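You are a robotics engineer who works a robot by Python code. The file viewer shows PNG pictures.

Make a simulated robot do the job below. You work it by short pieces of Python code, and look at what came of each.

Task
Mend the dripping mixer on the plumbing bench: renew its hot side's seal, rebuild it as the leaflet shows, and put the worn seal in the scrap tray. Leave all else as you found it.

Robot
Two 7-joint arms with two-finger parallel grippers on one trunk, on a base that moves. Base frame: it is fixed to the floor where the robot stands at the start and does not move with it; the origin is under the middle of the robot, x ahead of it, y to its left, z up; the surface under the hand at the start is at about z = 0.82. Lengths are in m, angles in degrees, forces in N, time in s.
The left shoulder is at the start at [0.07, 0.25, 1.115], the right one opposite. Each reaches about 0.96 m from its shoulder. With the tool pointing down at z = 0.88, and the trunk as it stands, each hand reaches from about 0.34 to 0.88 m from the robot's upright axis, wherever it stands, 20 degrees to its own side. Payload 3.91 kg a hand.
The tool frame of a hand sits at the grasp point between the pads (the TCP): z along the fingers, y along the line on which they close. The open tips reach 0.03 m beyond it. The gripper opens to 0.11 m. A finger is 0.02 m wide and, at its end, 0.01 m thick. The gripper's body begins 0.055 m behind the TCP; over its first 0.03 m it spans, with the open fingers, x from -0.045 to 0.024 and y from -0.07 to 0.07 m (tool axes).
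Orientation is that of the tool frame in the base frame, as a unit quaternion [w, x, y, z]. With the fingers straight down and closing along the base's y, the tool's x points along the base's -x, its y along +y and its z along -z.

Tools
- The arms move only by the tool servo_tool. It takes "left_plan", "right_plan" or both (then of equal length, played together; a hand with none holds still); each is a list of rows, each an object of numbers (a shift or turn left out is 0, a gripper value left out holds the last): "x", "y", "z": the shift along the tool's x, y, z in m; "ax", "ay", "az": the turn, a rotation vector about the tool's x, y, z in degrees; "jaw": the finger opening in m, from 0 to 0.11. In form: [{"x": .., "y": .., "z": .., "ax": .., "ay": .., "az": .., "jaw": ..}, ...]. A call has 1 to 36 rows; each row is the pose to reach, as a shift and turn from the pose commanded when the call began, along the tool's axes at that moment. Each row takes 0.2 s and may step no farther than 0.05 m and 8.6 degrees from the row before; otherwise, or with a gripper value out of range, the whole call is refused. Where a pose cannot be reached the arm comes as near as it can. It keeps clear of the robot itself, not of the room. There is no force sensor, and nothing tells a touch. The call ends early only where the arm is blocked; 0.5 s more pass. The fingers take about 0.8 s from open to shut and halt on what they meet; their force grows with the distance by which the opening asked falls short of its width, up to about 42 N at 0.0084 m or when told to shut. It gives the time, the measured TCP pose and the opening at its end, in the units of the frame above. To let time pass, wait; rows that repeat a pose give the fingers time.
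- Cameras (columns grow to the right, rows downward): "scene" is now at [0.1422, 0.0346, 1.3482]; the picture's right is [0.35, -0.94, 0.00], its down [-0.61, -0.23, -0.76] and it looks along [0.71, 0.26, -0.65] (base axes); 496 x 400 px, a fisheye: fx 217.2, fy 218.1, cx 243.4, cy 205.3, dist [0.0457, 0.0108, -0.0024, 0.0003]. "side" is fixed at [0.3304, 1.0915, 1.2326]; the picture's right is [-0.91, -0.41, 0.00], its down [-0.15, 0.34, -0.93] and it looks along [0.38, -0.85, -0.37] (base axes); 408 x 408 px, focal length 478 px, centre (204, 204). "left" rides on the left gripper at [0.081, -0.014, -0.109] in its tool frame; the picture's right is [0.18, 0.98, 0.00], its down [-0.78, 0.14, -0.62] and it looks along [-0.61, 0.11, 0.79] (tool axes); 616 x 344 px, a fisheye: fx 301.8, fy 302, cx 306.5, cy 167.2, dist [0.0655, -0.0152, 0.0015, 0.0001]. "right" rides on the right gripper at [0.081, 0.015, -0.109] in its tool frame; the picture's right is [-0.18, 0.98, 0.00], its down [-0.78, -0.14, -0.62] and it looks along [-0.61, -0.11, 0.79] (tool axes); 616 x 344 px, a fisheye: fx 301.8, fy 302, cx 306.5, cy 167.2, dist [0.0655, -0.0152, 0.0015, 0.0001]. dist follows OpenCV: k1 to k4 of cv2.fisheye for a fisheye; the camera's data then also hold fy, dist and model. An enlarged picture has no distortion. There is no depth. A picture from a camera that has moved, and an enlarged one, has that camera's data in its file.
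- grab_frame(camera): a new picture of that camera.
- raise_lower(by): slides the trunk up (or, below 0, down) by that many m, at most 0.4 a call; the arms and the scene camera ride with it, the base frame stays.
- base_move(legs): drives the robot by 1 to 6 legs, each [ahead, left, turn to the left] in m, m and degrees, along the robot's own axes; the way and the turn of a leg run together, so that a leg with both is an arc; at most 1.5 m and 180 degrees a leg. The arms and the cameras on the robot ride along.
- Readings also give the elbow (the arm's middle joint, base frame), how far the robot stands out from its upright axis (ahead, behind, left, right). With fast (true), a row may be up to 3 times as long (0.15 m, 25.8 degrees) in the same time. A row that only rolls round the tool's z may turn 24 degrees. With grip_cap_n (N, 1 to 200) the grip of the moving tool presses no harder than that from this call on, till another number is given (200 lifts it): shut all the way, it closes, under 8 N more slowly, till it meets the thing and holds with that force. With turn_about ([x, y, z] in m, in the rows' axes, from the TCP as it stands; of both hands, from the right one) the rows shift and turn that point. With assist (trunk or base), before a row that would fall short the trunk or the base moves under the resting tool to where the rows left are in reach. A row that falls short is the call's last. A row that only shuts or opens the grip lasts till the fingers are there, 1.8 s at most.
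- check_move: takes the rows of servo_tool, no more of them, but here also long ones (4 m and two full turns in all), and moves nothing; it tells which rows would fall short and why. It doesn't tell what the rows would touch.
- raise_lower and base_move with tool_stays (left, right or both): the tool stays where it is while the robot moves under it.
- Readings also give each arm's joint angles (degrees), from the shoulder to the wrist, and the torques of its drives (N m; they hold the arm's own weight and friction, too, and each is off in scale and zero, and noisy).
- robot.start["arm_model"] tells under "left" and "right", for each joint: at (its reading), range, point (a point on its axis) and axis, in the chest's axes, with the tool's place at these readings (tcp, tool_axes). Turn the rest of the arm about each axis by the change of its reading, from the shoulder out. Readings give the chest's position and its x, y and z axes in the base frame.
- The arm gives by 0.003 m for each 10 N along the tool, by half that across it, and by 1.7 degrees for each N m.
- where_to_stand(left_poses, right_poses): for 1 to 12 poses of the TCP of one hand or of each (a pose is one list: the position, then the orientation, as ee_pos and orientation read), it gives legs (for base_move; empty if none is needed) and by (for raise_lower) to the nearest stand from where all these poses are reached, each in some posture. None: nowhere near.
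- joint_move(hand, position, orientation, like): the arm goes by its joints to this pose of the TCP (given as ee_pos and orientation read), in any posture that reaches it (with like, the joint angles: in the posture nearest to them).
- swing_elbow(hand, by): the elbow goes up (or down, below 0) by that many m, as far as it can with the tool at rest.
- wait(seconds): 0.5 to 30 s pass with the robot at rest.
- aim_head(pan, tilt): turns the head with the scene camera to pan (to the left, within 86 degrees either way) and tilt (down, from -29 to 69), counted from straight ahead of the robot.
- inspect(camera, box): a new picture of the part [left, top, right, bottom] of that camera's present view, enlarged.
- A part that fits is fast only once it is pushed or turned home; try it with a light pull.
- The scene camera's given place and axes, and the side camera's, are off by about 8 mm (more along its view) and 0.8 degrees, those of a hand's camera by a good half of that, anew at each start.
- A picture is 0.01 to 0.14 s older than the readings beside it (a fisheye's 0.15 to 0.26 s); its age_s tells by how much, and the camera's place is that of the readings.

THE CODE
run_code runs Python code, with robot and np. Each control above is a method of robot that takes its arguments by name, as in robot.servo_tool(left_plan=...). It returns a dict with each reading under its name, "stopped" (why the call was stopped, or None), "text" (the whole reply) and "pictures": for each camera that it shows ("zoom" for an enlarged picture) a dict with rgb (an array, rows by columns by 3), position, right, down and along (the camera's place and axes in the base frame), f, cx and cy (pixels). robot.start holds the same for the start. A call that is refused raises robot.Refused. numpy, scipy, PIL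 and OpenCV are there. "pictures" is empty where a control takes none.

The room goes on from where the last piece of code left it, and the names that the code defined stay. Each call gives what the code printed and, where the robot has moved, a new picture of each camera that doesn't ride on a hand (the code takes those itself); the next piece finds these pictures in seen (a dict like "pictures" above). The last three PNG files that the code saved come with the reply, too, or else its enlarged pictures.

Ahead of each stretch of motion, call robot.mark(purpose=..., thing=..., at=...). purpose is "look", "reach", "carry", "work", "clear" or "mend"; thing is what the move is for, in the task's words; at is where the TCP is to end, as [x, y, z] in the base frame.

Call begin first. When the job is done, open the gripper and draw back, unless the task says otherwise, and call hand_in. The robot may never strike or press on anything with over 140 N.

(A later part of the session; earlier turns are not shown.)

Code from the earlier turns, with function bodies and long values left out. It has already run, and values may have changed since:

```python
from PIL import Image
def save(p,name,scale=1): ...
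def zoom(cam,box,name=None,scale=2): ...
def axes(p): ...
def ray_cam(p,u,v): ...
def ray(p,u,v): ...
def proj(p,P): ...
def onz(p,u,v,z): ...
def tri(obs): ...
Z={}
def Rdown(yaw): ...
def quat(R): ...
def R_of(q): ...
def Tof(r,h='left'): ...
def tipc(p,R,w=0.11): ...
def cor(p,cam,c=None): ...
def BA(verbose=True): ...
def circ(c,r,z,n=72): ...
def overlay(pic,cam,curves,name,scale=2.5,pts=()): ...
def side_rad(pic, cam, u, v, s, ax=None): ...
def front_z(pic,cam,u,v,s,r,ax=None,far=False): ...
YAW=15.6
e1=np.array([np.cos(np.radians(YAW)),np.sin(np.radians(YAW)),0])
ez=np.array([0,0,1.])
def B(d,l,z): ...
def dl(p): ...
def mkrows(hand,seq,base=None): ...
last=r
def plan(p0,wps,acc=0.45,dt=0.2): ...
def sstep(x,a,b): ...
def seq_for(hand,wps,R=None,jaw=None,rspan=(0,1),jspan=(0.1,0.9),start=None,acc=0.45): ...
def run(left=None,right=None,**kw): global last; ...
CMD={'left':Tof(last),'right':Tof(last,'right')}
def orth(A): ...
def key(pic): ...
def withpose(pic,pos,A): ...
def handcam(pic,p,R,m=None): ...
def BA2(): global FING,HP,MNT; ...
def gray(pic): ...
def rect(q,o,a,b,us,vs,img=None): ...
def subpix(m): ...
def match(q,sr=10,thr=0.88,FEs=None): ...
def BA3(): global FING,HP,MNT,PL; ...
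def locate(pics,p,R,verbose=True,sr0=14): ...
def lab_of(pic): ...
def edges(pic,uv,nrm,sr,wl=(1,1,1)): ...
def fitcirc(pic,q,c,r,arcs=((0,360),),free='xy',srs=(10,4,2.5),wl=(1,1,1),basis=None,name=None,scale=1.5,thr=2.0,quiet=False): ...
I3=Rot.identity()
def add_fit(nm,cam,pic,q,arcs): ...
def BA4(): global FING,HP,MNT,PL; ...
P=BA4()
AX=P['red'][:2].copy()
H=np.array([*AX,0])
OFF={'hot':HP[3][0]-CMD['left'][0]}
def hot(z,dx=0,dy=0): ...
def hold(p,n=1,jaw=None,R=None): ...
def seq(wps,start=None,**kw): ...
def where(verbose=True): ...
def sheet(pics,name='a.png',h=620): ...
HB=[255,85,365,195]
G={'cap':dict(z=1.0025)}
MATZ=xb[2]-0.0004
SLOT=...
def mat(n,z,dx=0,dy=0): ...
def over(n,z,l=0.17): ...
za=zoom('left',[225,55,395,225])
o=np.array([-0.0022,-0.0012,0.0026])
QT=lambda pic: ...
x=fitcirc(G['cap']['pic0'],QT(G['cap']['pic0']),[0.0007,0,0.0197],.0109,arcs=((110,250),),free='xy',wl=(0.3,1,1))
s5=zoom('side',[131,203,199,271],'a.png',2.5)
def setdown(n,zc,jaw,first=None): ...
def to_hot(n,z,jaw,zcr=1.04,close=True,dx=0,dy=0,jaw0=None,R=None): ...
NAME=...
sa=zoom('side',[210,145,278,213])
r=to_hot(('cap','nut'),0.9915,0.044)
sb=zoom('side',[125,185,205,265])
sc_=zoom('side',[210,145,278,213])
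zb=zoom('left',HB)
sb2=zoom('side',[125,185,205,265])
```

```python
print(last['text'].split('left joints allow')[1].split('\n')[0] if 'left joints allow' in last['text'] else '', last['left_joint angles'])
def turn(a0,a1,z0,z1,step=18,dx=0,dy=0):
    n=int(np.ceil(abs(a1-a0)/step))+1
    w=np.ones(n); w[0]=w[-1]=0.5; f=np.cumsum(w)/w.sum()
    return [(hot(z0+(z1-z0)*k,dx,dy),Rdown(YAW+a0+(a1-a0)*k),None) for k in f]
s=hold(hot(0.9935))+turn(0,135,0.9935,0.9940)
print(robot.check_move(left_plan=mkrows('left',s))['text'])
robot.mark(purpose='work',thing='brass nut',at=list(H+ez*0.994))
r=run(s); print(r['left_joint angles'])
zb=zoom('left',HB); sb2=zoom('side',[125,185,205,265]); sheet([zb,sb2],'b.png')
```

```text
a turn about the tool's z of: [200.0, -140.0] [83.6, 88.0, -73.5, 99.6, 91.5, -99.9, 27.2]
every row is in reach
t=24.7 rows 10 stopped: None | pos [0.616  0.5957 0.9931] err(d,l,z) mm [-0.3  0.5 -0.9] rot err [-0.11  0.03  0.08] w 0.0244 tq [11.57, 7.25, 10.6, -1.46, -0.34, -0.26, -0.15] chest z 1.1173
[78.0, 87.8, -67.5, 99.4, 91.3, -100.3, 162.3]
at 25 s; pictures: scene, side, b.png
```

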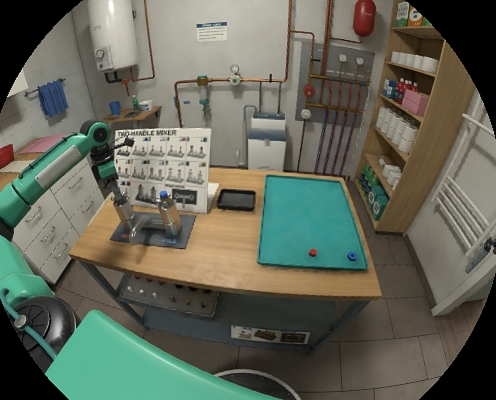

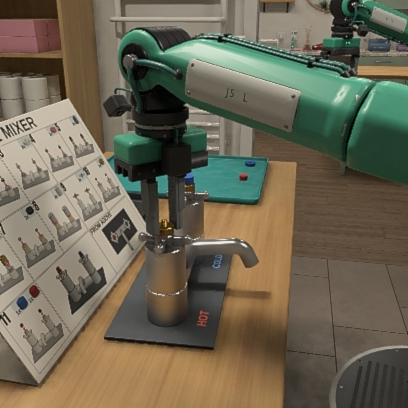

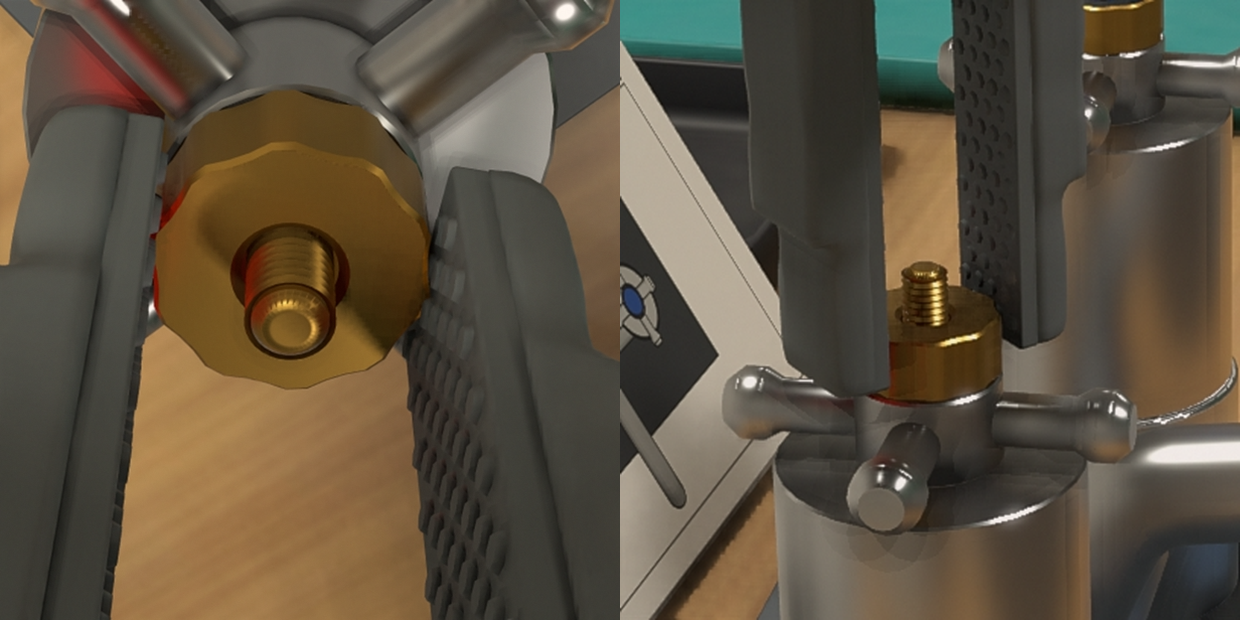

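```python
s6=zoom('side',[131,203,199,271])
def crop(p,b,k=4): 
    im=Image.fromarray(p['rgb']).crop(b); return {'rgb':np.array(im.resize((im.width*k,im.height*k),Image.LANCZOS))}
sheet([crop(s5,(125,85,280,240)),crop(s6,(125,85,280,240))],'a.png')
for pic in (G['nut']['pic0'],zb):
    fitcirc(pic,QT(pic),[0.0002,0,0.0226],.0054,free='xyr',srs=(6,3,2),arcs=((-110,110),))
    fitcirc(pic,QT(pic),[0.0002,0,0.015],.004,free='xyz',srs=(6,3,2),arcs=((100,260),))
```

```text
circ mm [-0.04 -0.   22.6   5.38] n 110 / 110 med 0.12
  circ mm [-13.45   2.41  35.16   4.  ] n 80 / 80 med 0.04
  circ mm [ 0.08 -0.03 22.6   5.36] n 110 / 110 med 0.06
  circ mm [-0.68  0.11 16.22  4.  ] n 80 / 80 med 0.05
at 25 s; pictures: a.png
```

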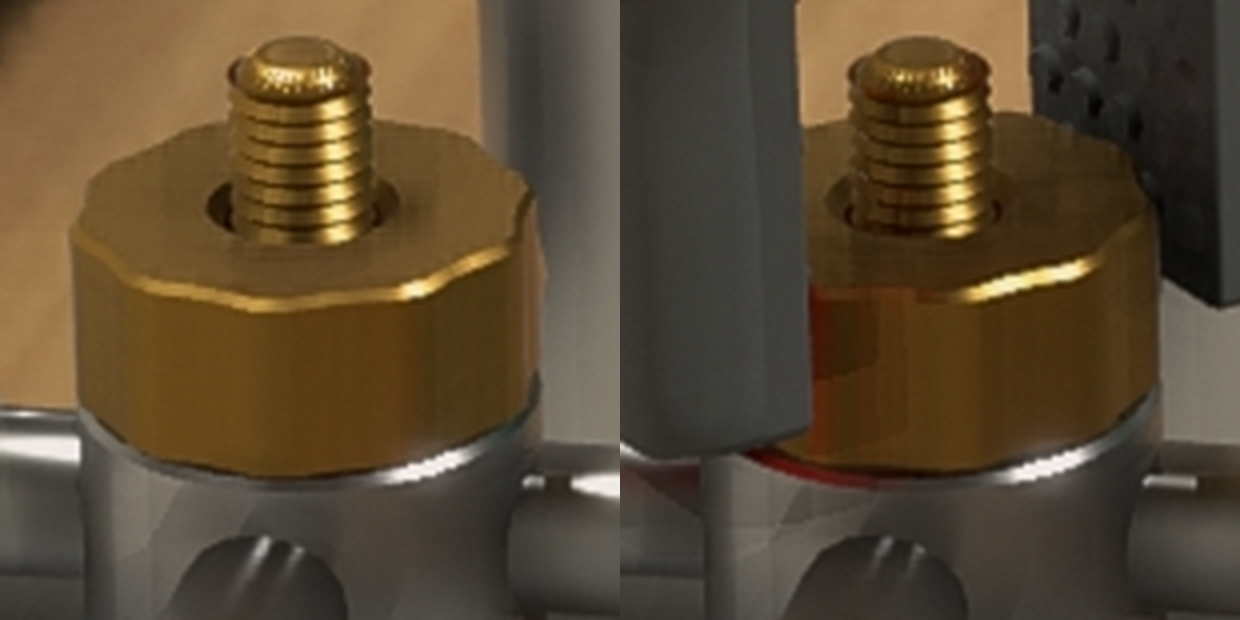

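```python
s=hold(hot(0.9925),1,0.038,R=Rdown(YAW+135))+turn(135,-185,0.9925,0.9925,step=23)+hold(hot(0.9925),1,0.0,R=Rdown(YAW-185))
print(len(s),robot.check_move(left_plan=mkrows('left',s))['text'])
robot.mark(purpose='work',thing='brass nut',at=list(H+ez*0.9925))
r=run(s); print(r['left_joint angles'])
zc=zoom('left',HB); s7=zoom('side',[131,203,199,271])
fitcirc(zc,QT(zc),[0.0002,0,0.0226],.0054,free='xyr',srs=(6,3,2),arcs=((-110,110),))
sheet([zc,s7],'a.png')
```

```text
17 left hand would fall short: row 10, 11, 12, 13, 14, 15, 16, 17 (row 10: joint 7 at its end (1 is at the shoulder); short by 0.002 m and 155.0 degrees; another posture of the arm reaches the last pose; with assist the robot looks for a place from which the rows are in reach)
t=29.3 rows 17 stopped: None | pos [0.6179 0.596  0.992 ] err(d,l,z) mm [ 1.6  0.3 -0.5] rot err [-0.01  0.11 -0.16] w 0.0244 tq [11.07, 10.54, 9.75, -1.15, -0.04, -0.15, -0.19] chest z 1.1173
[66.3, 87.6, -55.6, 99.4, 90.8, -100.7, -158.0]
  circ mm [-0.32  0.06 22.6   5.38] n 110 / 110 med 0.06
at 29 s; pictures: scene, side, a.png
```

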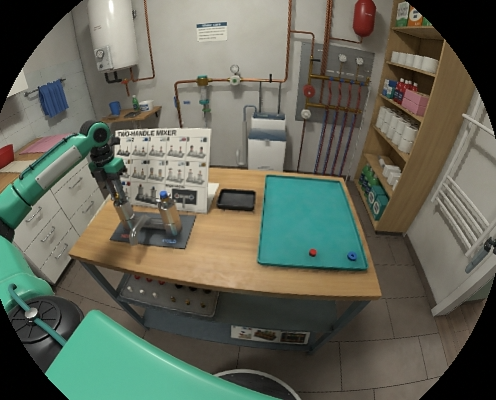

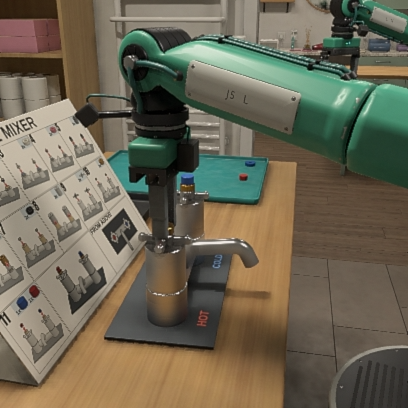

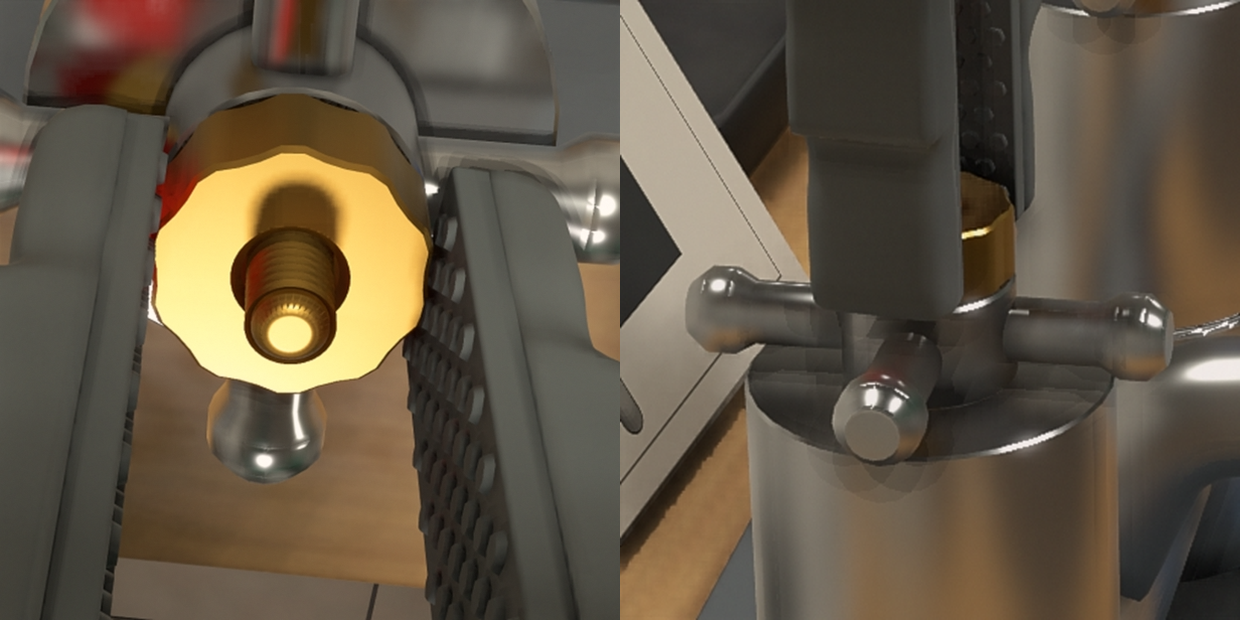

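```python
def mkrows(hand,seq,base=None):
    p0,R0=CMD[hand] if base is None else base; rows=[]; prev=np.zeros(3)
    for p,R,j in seq:
        t=R0.inv().apply(np.array(p)-p0); a=np.degrees((R0.inv()*R).as_rotvec()); n=np.linalg.norm(a)
        if n>1e-6: a=min([a,a*(n-360)/n],key=lambda v:np.linalg.norm(v-prev))
        prev=a
        row=dict(x=float(t[0]),y=float(t[1]),z=float(t[2]),ax=float(a[0]),ay=float(a[1]),az=float(a[2]))
        if j is not None: row['jaw']=float(j)
        rows.append(row)
    return rows
print(last['left_elbow'])
s=hold(hot(0.9942),R=Rdown(YAW-185))+turn(-185,135,0.9942,0.9952,step=21)
ck=robot.check_move(left_plan=mkrows('left',s))['text']; print(len(s),ck); assert 'every row' in ck
robot.mark(purpose='work',thing='brass nut',at=list(H+ez*0.9952))
r=run(s); print(r['left_joint angles'],r['left_elbow'])
zc=zoom('left',HB); s8=zoom('side',[131,203,199,271])
fitcirc(zc,QT(zc),[0.0002,0,0.0226],.0054,free='xyr',srs=(6,3,2),arcs=((-110,110),))
sheet([zc,crop(s8,(125,85,280,240))],'a.png')
```

```text
[0.2531, 0.6493, 1.1125]
18 every row is in reach
t=33.3 rows 18 stopped: None | pos [0.6151 0.5964 0.9943] err(d,l,z) mm [-1.   1.5 -0.9] rot err [-0.22  0.06  0.08] w 0.0244 tq [12.55, 14.86, 11.65, -0.85, -0.41, -0.08, -0.16] chest z 1.1173
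[57.8, 87.2, -46.3, 99.4, 90.5, -101.5, 162.3] [0.2561, 0.6492, 1.1108]
  circ mm [-0.2  -0.02 22.6   5.39] n 110 / 110 med 0.06
at 33 s; pictures: scene, side, a.png
```

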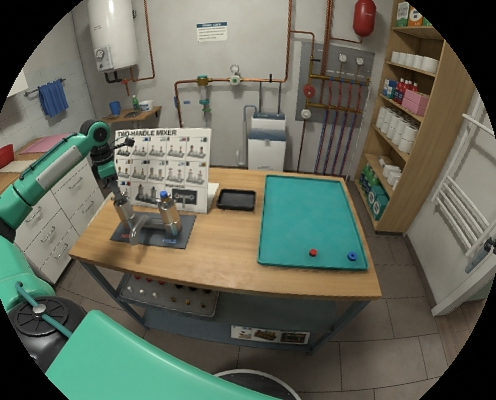

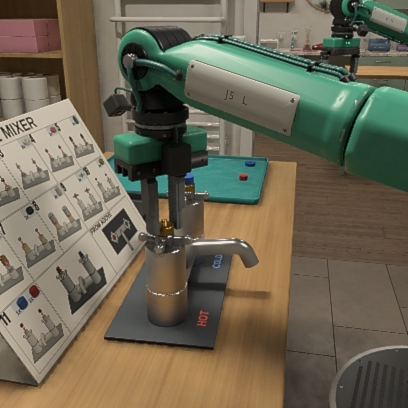

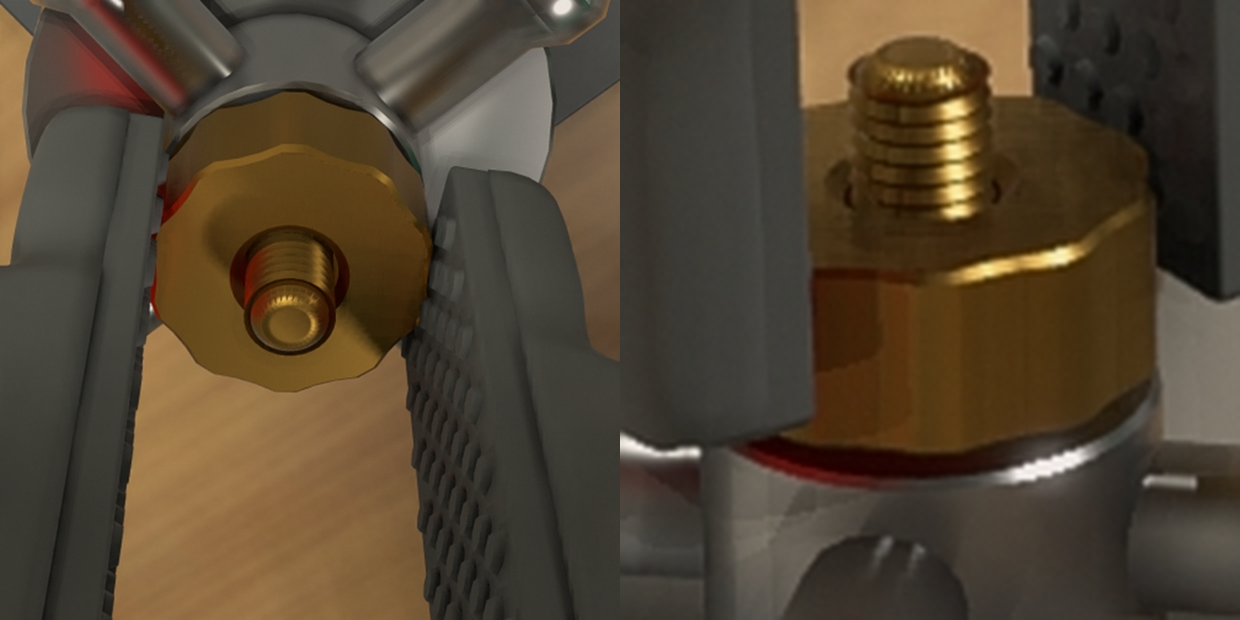

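```python
robot.mark(purpose='work',thing='brass nut',at=list(H+ez*0.9965))
s=hold(hot(0.9935),1,0.038,R=Rdown(YAW+135))+turn(135,-185,0.9935,0.9935,step=23)+hold(hot(0.9935),1,0.0,R=Rdown(YAW-185))+hold(hot(0.9957),R=Rdown(YAW-185))+turn(-185,135,0.9957,0.9970,step=21)
ck=robot.check_move(left_plan=mkrows('left',s))['text']; print(len(s),ck); assert 'every row' in ck
r=run(s); print(r['left_joint angles'],r['left_elbow'])
zc=zoom('left',HB); s9=zoom('side',[131,203,199,271])
fitcirc(zc,QT(zc),[0.0002,0,0.0226],.0054,free='xyr',srs=(6,3,2),arcs=((-110,110),))
sheet([zc,crop(s9,(125,85,280,240))],'a.png')
```

```text
35 every row is in reach
t=41.6 rows 35 stopped: None | pos [0.6162 0.5951 0.9958] err(d,l,z) mm [-0.3 -0.1 -1.2] rot err [-0.3   0.2  -0.26] w 0.0249 tq [13.28, 18.85, 11.7, -1.17, -0.9, -0.43, -0.11] chest z 1.1211
[46.1, 86.5, -34.1, 99.3, 89.7, -102.2, 161.8] [0.2557, 0.649, 1.1093]
  circ mm [-0.32 -0.01 22.6   5.36] n 110 / 110 med 0.06
at 42 s; pictures: scene, side, a.png
```

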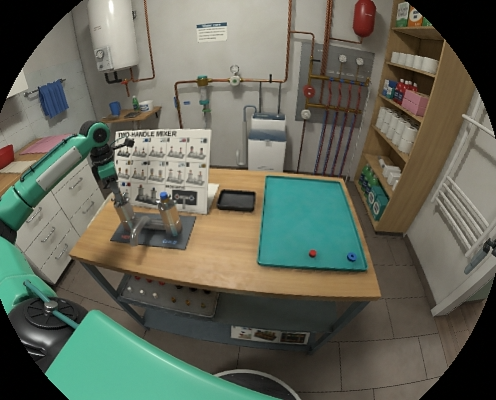

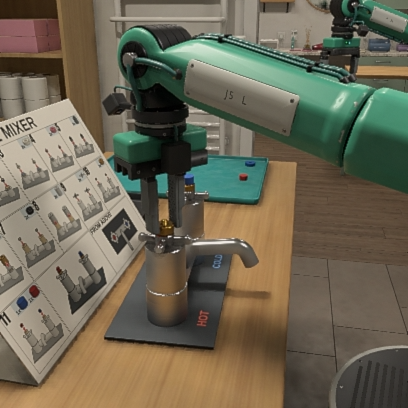

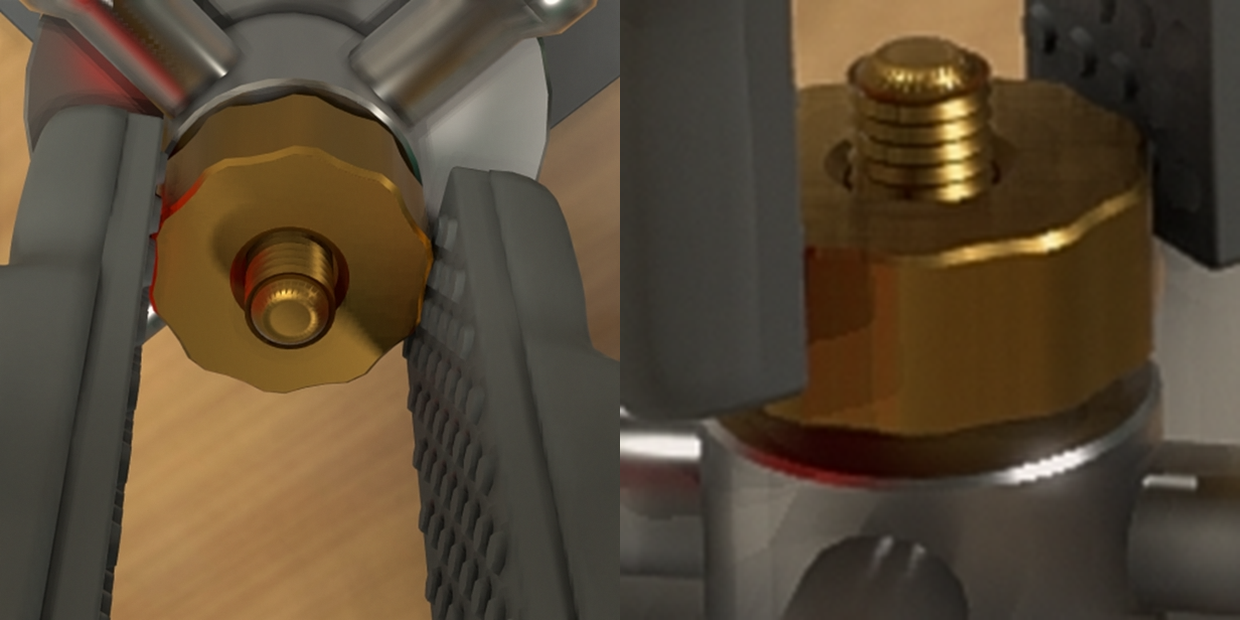

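```python
robot.mark(purpose='work',thing='brass nut',at=list(H+ez*1.001))
r=run(seq([(hot(1.001),0.012,0)])); print(r['left_joint angles'],r['left_elbow'])
s10=zoom('side',[131,203,199,271]); sheet([crop(s9,(125,65,280,220)),crop(s10,(125,65,280,220))],'a.png',500)
```

```text
t=42.2 rows 3 stopped: None | pos [0.6163 0.5951 0.9959] err(d,l,z) mm [-0.2 -0.1 -5.1] rot err [-0.27  0.31 -0.37] w 0.0249 tq [15.81, 20.29, 13.97, -1.41, -0.84, -0.57, -0.07] chest z 1.121
[46.2, 86.4, -34.1, 99.3, 89.8, -102.5, 161.9] [0.2569, 0.647, 1.1067]
at 42 s; pictures: scene, side, a.png
```

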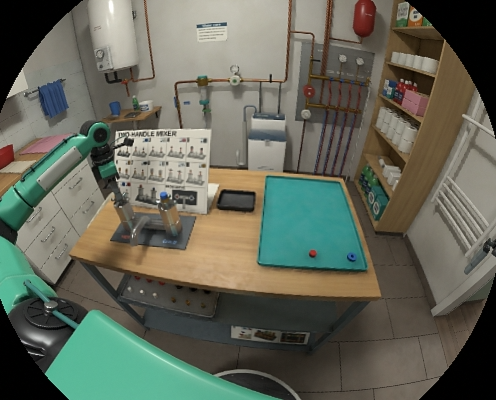

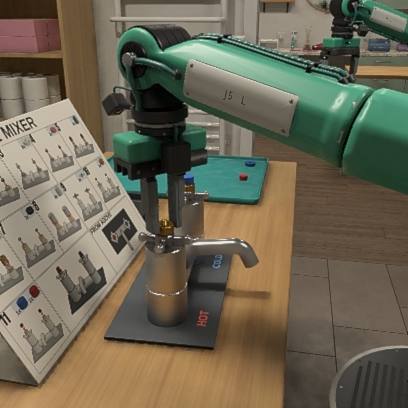

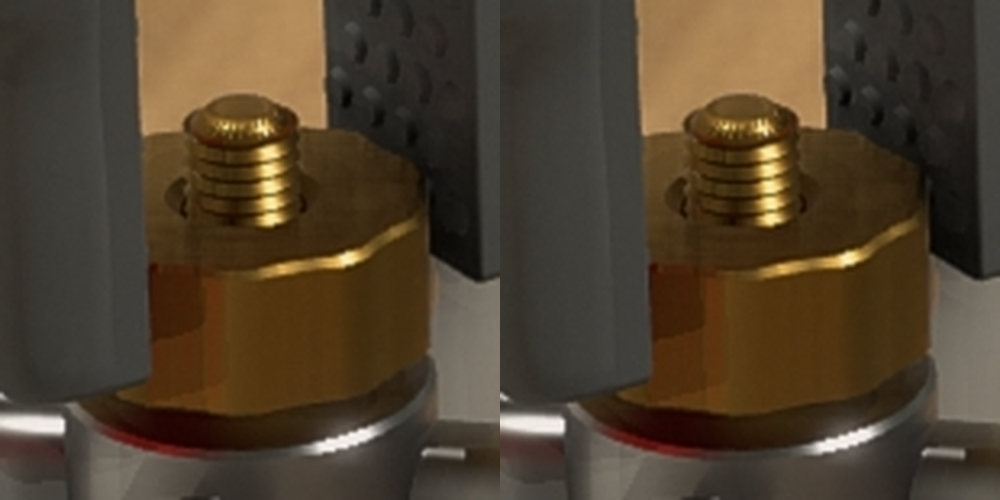

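```python
def unscrew_stroke(zg):
    robot.mark(purpose='work',thing='brass nut',at=list(H+ez*(zg+0.0035)))
    s=hold(hot(zg+0.001),1,0.038,R=Rdown(YAW+135))+turn(135,-185,zg,zg,step=23)+hold(hot(zg),1,0.0,R=Rdown(YAW-185))+hold(hot(zg+0.0028),R=Rdown(YAW-185))+turn(-185,135,zg+0.0028,zg+0.0042,step=21)
    ck=robot.check_move(left_plan=mkrows('left',s))['text']; print(len(s),ck); assert 'every row' in ck
    r=run(s); print(r['left_joint angles'],r['left_elbow'])
unscrew_stroke(0.9946)
zc=zoom('left',HB); s11=zoom('side',[131,203,199,271])
fitcirc(zc,QT(zc),[0.0002,0,0.0226],.0054,free='xyr',srs=(6,3,2),arcs=((-110,110),))
sheet([zc,crop(s11,(125,85,280,240))],'a.png')
```

```text
35 every row is in reach
t=50.8 rows 35 stopped: None | pos [0.616  0.5941 0.9965] err(d,l,z) mm [-0.8 -1.  -2.3] rot err [-0.19  0.17 -0.51] w 0.0243 tq [14.29, 21.13, 12.49, -1.43, -0.82, -0.24, -0.1] chest z 1.1225
[39.6, 85.8, -27.0, 99.3, 89.1, -103.0, 161.6] [0.2532, 0.6451, 1.1049]
  circ mm [-0.3  -0.08 22.6   5.37] n 110 / 110 med 0.08
at 51 s; pictures: scene, side, a.png
```

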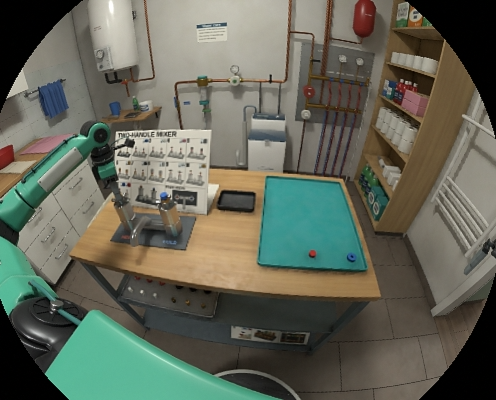

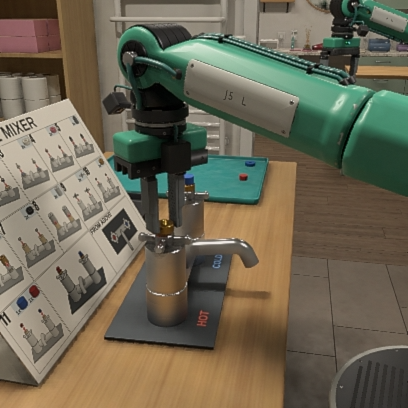

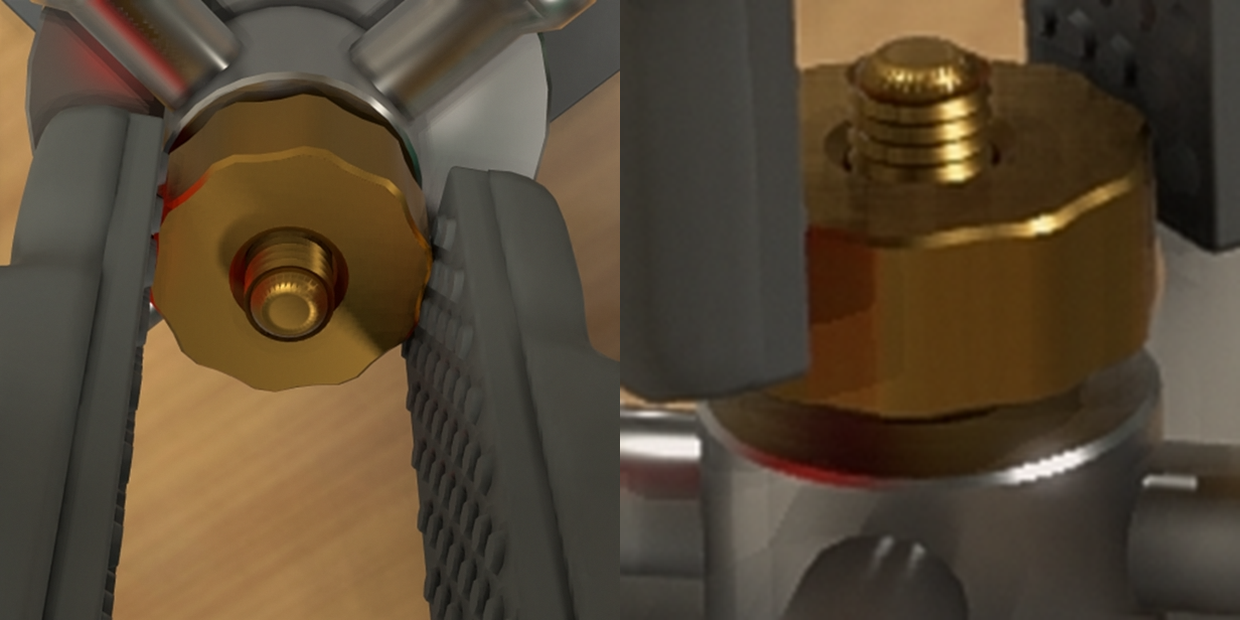

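```python
unscrew_stroke(0.9957)
zc=zoom('left',HB); s12=zoom('side',[131,203,199,271])
fitcirc(zc,QT(zc),[0.0002,0,0.0226],.0054,free='xyr',srs=(6,3,2),arcs=((-110,110),))
sheet([zc,crop(s12,(125,85,280,240))],'a.png',450)
```

```text
35 every row is in reach
t=58.9 rows 35 stopped: None | pos [0.6164 0.5951 0.9971] err(d,l,z) mm [-0.1 -0.1 -2.8] rot err [-0.11  0.03  0.11] w 0.0249 tq [12.85, 21.36, 12.16, -0.76, -0.37, -0.03, -0.12] chest z 1.128
[34.1, 85.2, -21.4, 99.6, 88.2, -103.2, 162.3] [0.2532, 0.6451, 1.1049]
  circ mm [ 0.01 -0.   22.6   5.37] n 110 / 110 med 0.11
at 59 s; pictures: scene, side, a.png
```

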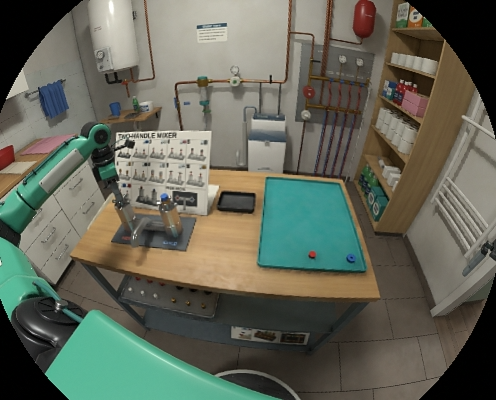

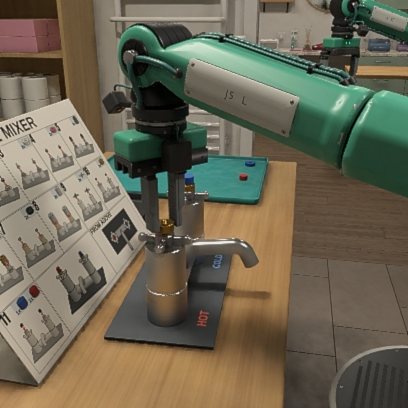

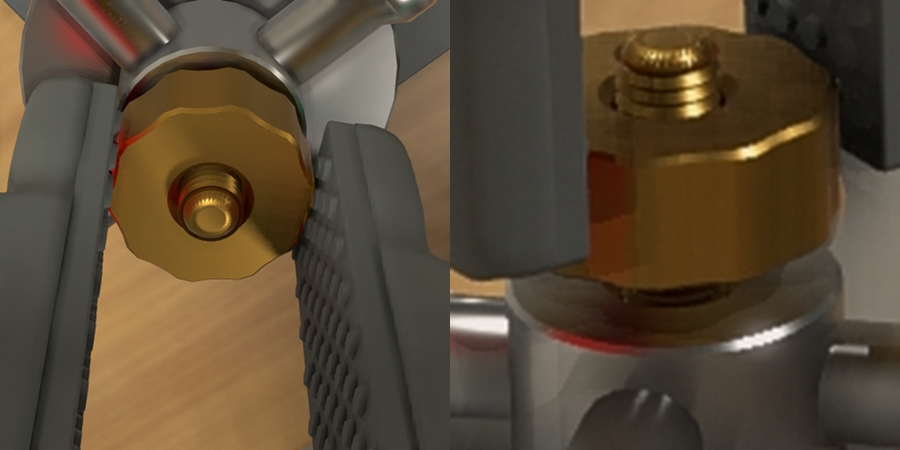

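```python
zg=0.9968; NST=4; pics=[]
for i in range(2):
    unscrew_stroke(zg); NST+=1; zg+=0.00111
    pics.append(crop(zoom('side',[131,203,199,271]),(125,55,280,230)))
    if last['left_ee_pos'][2]-CMD['left'][0][2]>-0.0014: break
zc=zoom('left',HB); sheet([zc]+pics,'a.png',450); print(NST,zg)
```

```text
35 every row is in reach
t=67.2 rows 35 stopped: None | pos [0.6157 0.5961 1.0011] err(d,l,z) mm [-0.5  1.   0.1] rot err [-0.19  0.17  0.33] w 0.025 tq [11.22, 19.67, 9.84, -0.47, -0.33, -0.16, -0.14] chest z 1.1294
[32.6, 84.4, -18.9, 99.3, 87.7, -104.3, 162.3] [0.2581, 0.6507, 1.1027]
5 0.9979100000000001
at 67 s; pictures: scene, side, a.png
```

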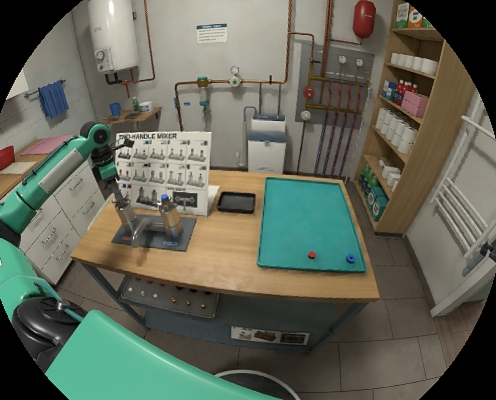

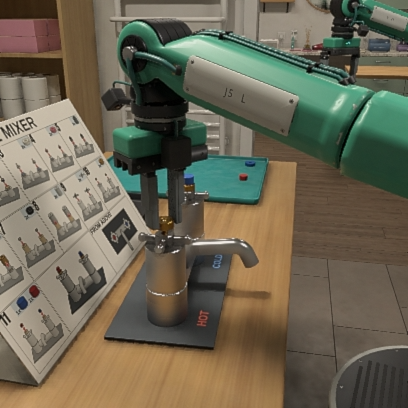

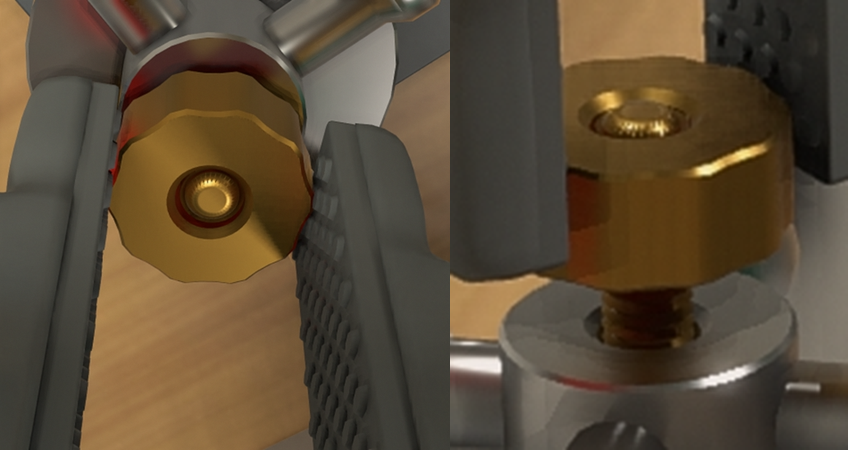

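```python
cold=P['blue'].copy(); mid=(P['red']+P['blue'])/2
obst=[(np.array([*cold[:2],z]),r_) for z,r_ in[(0.972,.015),(0.95,.036),(0.915,.03),(0.88,.03)]]+[(np.array([*(mid-e1*t)[:2],0.915]),.013) for t in(0.02,0.05,0.08,0.11)]+[(np.array([*AX,z]),r_) for z,r_ in[(0.97,.012),(0.95,.036),(0.915,.03)]]
obst+=[(B(0.991,l,1.084),0.003) for l in(0.133,0.18)]+[(B(0.96,0.135,1.03),0.003)]
def segd(a,b,c): t=np.clip((c-a)@(b-a)/((b-a)@(b-a)),0,1); return np.linalg.norm(a+t*(b-a)-c)
def clear(Sh,tcp,phi):
    W=tcp+ez*0.19; D=np.linalg.norm(W-Sh); u=(W-Sh)/D; a=(D*D+0.4**2-0.371**2)/(2*D)
    if a>=0.4: return None
    rr=np.sqrt(0.16-a*a); n=np.cross(ez,u); n/=np.linalg.norm(n); up=np.cross(u,n)
    E=Sh+u*a+rr*(np.cos(phi)*n-np.sin(phi)*up)
    if np.degrees(np.arcsin((W[2]-E[2])/0.371))>25: return None
    return min(min(segd(Sh,E,c),segd(E,W,c))-r_-0.06 for c,r_ in obst)
tg={**{k:B(*v,0.857) for k,v in SLOT.items()},'tray':B(0.925,0.03,0.86),'seal':B(0.68,-0.342,0.857)}
for nm,Sh in dict(now=(0.22,0.25,1.128),up08=(0.22,0.25,1.21),up12=(0.22,0.25,1.25),up16=(0.22,0.25,1.29),right=(0.24,0.13,1.128),right_up=(0.24,0.15,1.21)).items():
    Sh=np.array(Sh); out={}
    for k,t in tg.items():
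        c=[clear(Sh,t,np.radians(f)) for f in range(0,90,3)]; c=[x for x in c if x is not None]
        out[k]=(round(min(c)*1e3),round(np.linalg.norm(t+ez*.19-Sh)*1e3)) if c else None
    print(nm,out)
```

```text
now {'cap': (43, 577), 'nut': (50, 617), 'handle': (68, 668), 'shroud': (114, 729), 'ring': (16, 513), 'bonnet': (13, 558), 'cart': (13, 605), 'pink': (20, 653), 'white': (38, 697), 'tray': (-25, 668), 'seal': (160, 664)}
up08 {'cap': (71, 594), 'nut': (79, 633), 'handle': (100, 682), 'shroud': (154, 742), 'ring': (41, 532), 'bonnet': (45, 576), 'cart': (46, 621), 'pink': (54, 668), 'white': (76, 712), 'tray': (7, 682), 'seal': (182, 679)}
up12 {'cap': (90, 606), 'nut': (99, 645), 'handle': (121, 693), 'shroud': (184, 752), 'ring': (60, 546), 'bonnet': (64, 588), 'cart': (65, 633), 'pink': (75, 679), 'white': (100, 722), 'tray': (26, 693), 'seal': (199, 690)}
up16 {'cap': (111, 621), 'nut': (121, 658), 'handle': (146, 706), 'shroud': (226, 764), 'ring': (83, 562), 'bonnet': (84, 603), 'cart': (86, 647), 'pink': (98, 692), 'white': (127, 734), 'tray': (45, 706), 'seal': (220, 703)}
right {'cap': (61, 512), 'nut': (66, 558), 'handle': (79, 615), 'shroud': (112, 682), 'ring': (44, 466), 'bonnet': (54, 516), 'cart': (50, 568), 'pink': (52, 620), 'white': (65, 668), 'tray': (14, 664), 'seal': (149, 583)}
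right_up {'cap': (82, 537), 'nut': (88, 581), 'handle': (102, 635), 'shroud': (138, 700), 'ring': (67, 490), 'bonnet': (74, 537), 'cart': (70, 586), 'pink': (74, 636), 'white': (88, 683), 'tray': (33, 675), 'seal': (166, 609)}
at 67 s; pictures: none, as the robot has not moved
```

```python
x=fitcirc(zc,QT(zc),[0.0,0,0.0226],.0054,free='xy',srs=(6,3,2),arcs=((0,360),)); G['nut']['inh']=x; G['nut']['below']=0.9923-0.9593
robot.mark(purpose='carry',thing='brass nut',at=list(B(*SLOT['nut'],MATZ+0.033)))
r=run(seq([(hot(1.018),0.035,0),(hot(1.045),0.09,0)]))
r=robot.raise_lower(by=0.10,tool_stays='left'); last=r; print(r['text'])
```

```text
circ mm [-0.42 -0.   22.6   5.4 ] n 170 / 180 med 0.4
t=69.1 rows 5 stopped: None | pos [0.6164 0.5946 1.0446] err(d,l,z) mm [-0.2 -0.6 -0.4] rot err [ 0.03  0.11 -0.03] w 0.025 tq [11.51, 17.6, 9.33, 0.54, 0.36, 0.09, -0.09] chest z 1.1294
clock: 71.3
left_ee_pos: [0.6165, 0.5945, 1.0444]
left_orientation: [0.0, 0.967, -0.254, -0.001]
left_grip_width: 0.025
left_joint angles: [29.1, 87.3, -25.7, 100.4, 88.3, -93.8, 162.2]
left_joint torques: [10.4, 20.24, 9.97, 0.78, 0.33, -0.01, -0.05]
left_elbow: [0.2464, 0.6489, 1.209]
right_ee_pos: [0.5696, -0.4201, 1.1599]
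right_orientation: [0.0, 0.298, 0.954, 0.001]
right_grip_width: 0.11
right_joint angles: [103.2, 82.4, -83.1, 122.5, -77.6, 105.5, -103.4]
right_joint torques: [11.01, -4.08, 8.8, -1.9, 0.32, -0.35, 0.07]
right_elbow: [0.287, -0.6444, 1.2476]
trunk travel left (down, up): [-0.663, 0.277]
robot x, y, heading: [0.1495, -0.0, -0.1]
stands out: [0.571, 0.29, 0.713, 0.717]
chest position: [0.1517, 0.0016, 1.2264]
chest axes: [[1.0, 0.0002, -0.0024], [-0.0002, 1.0, -0.0004], [0.0024, 0.0004, 1.0]]
head pan, tilt: [20.2, 40.3]
at 71 s; pictures: scene, side
```

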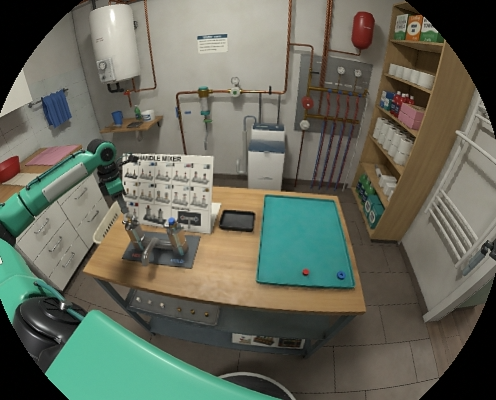

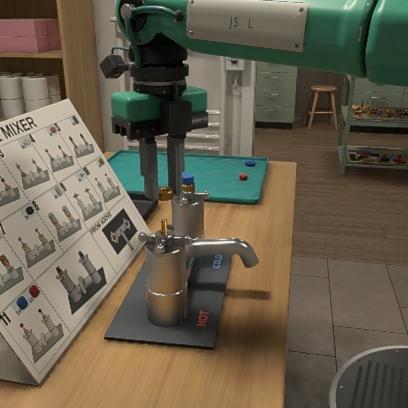

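```python
def with_yaw(s,a0,a1,maxstep=8.3,i0=0):
    n=len(s); m=int(np.ceil(abs(a1-a0)/maxstep)); assert i0+m<=n,(m,n)
    m=min(n-i0,m+1)
    return [(p,Rdown(YAW+a0+(a1-a0)*np.clip((i+1-i0)/m,0,1)),j) for i,(p,R,j) in enumerate(s)]
zc=MATZ+G['nut']['below']
s=seq([(over('nut',1.045),0.2,0.08),(mat('nut',zc+0.07),0.22,0.045),(mat('nut',zc+0.008),0.09,0)])
s=with_yaw(s,135,0)
ck=robot.check_move(left_plan=mkrows('left',s))['text']; print(len(s),ck); assert 'every row' in ck
r=run(s); print(r['left_elbow'],r['left_joint angles'])
za=zoom('left',HB); x=fitcirc(za,QT(za),[0.0,0,0.0226],.0054,free='xy',srs=(6,3,2))
sa=zoom('side',[190,140,260,210]); sb=zoom('side',[131,203,199,271]); sheet([sa,sb],'b.png'); Z['handle_side']=sb
```

```text
19 every row is in reach
t=75.6 rows 19 stopped: None | pos [ 0.7755 -0.0088  0.8634] err(d,l,z) mm [-0.4 -2.  -2.8] rot err [0.18 0.37 0.14] w 0.025 tq [27.43, -0.64, 8.76, 3.55, 0.27, -0.08, -0.03] chest z 1.2274
[0.5846, 0.3102, 1.07] [66.4, 11.4, -79.9, 75.3, 66.5, -89.0, 77.8]
  circ mm [-0.3  -0.01 22.6   5.4 ] n 180 / 180 med 0.4
at 76 s; pictures: scene, side, b.png
```

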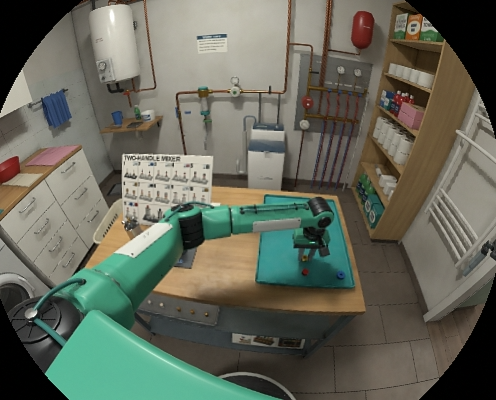

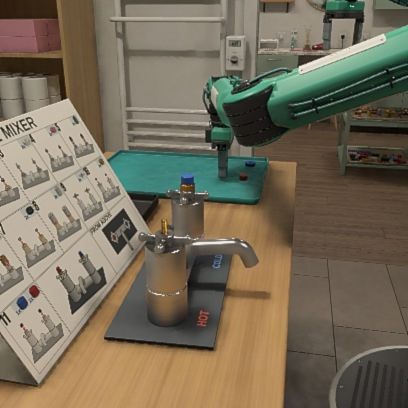

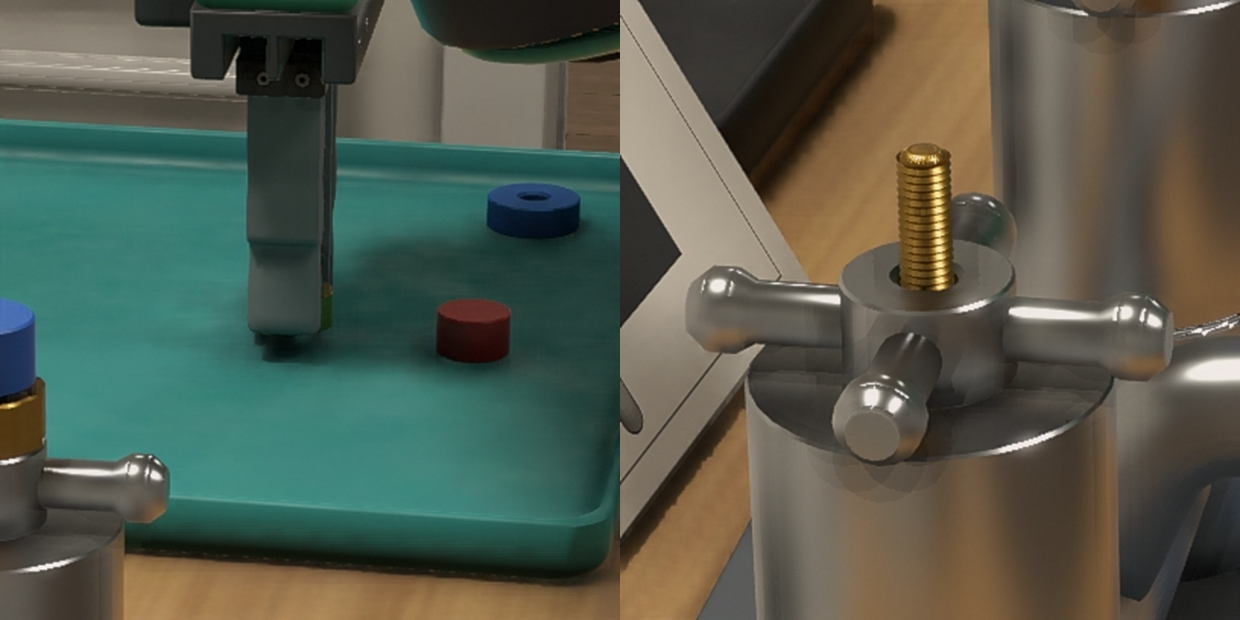

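```python
setdown('nut',zc+0.0012,0.044)
G['handle']=dict(z=0.9755)
p=CMD['left'][0]
e=np.array(last['left_ee_pos'])-p
robot.mark(purpose='clear',thing='brass nut',at=list(p+ez*0.04)); run(hold(p,1,0.044))
e=(e+np.array(last['left_ee_pos'])-p)/2; print('mean err',e)
sa=zoom('side',[190,140,260,210]); za=zoom('left',HB); sheet([sa,za],'b.png',500)
```

```text
t=76.3 rows 2 stopped: None | pos [ 0.7748 -0.0091  0.8593] err(d,l,z) mm [-1.2 -2.1 -0.1] rot err [0.08 0.24 0.27] w 0.025 tq [25.01, -0.81, 8.04, 2.75, 0.26, 0.09, -0.15] chest z 1.2275
t=77.7 rows 1 stopped: None | pos [ 0.7742 -0.0077  0.8579] err(d,l,z) mm [-1.4 -0.6 -1.5] rot err [0.23 0.03 0.03] w 0.0437 tq [26.14, -0.35, 8.41, 3.46, 0.23, -0.14, -0.08] chest z 1.2274
mean err [-0.0009 -0.0017 -0.0008]
at 78 s; pictures: scene, side, b.png
```

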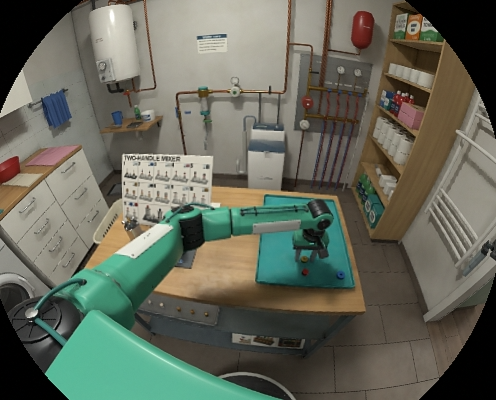

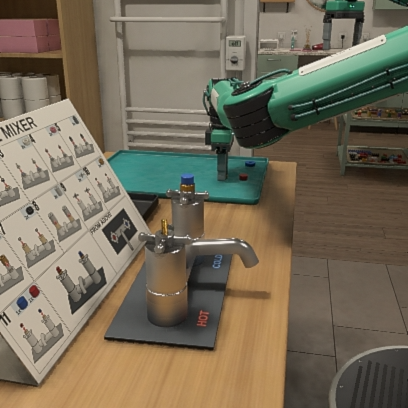

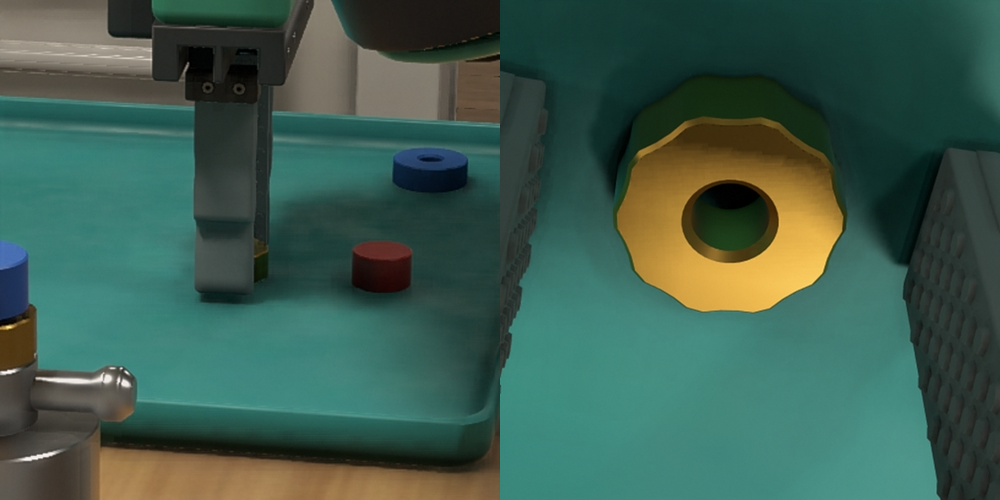

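```python
x=fitcirc(za,QT(za),[0.0,0,0.0226],.00538,free='xyz',srs=(8,4,2)); G['nut']['left_at']=x; G['nut']['matcmd']=CMD['left'][0].copy()
G['cap']['matcmd']=mat('cap',G['cap']['matz'])
def go_hot(n,z,jaw=None,zcr=1.04,close=True,dx=0,dy=0,R=None,settle=0):
    p=CMD['left'][0]
    robot.mark(purpose='reach',thing=NAME[n],at=list(H+ez*z))
    a=dl(p); f=(dl(H)[1]-0.17)/(dl(H)[1]-a[1]); ov=B(dl(H)[0]+f*(a[0]-dl(H)[0]),0.17,zcr)
    s=seq([(p+ez*0.085,0.16,0.045),(ov,0.24,0.08),(hot(zcr,dx,dy),0.24,0.022),(hot(z+0.006,dx,dy),0.09,0),(hot(z,dx,dy),0.02,0)],jaw=jaw,jspan=(0.25,1),R=R,rspan=(0.15,0.8))
    if close: s+=hold(s[-1][0],1,0.0,R=R)
    if settle: s+=hold(s[-1][0],settle,R=R)
    r=run(s); print('  elbow',r['left_elbow'],r['left_joint angles']); return r
go_hot('handle',0.9765,jaw=0.09,close=False,settle=1)
pp,RRr=where(); za=zoom('left',[195,30,425,230]); sa=zoom('side',[125,195,205,275]); sheet([za,sa],'b.png')
```

```text
circ mm [ 0.23 -0.5  22.16  5.38] n 180 / 180 med 0.09
t=83.2 rows 23 stopped: None | pos [0.6168 0.5959 0.9755] err(d,l,z) mm [ 0.5  0.5 -1. ] rot err [ 0.02 -0.11  0.03] w 0.0902 tq [11.19, 12.38, 9.73, 0.46, 0.16, -0.09, -0.04] chest z 1.2278
  elbow [0.2486, 0.6502, 1.217] [56.7, 87.9, -64.7, 99.6, 87.4, -82.2, 27.2]
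  loc n [70] plate 23 med 0.02 vs reading mm [-0.67  0.27  0.81] [ 0.04  0.09 -0.02] sd [0.06 0.06 0.06]
  hand (d,l) from axis mm [-0.08  0.95] z 0.9763 true-cmd [-0.33  0.89 -0.19] tilt(d,l,z) [ 0.04 -0.04  0.01]
at 83 s; pictures: scene, side, b.png
```

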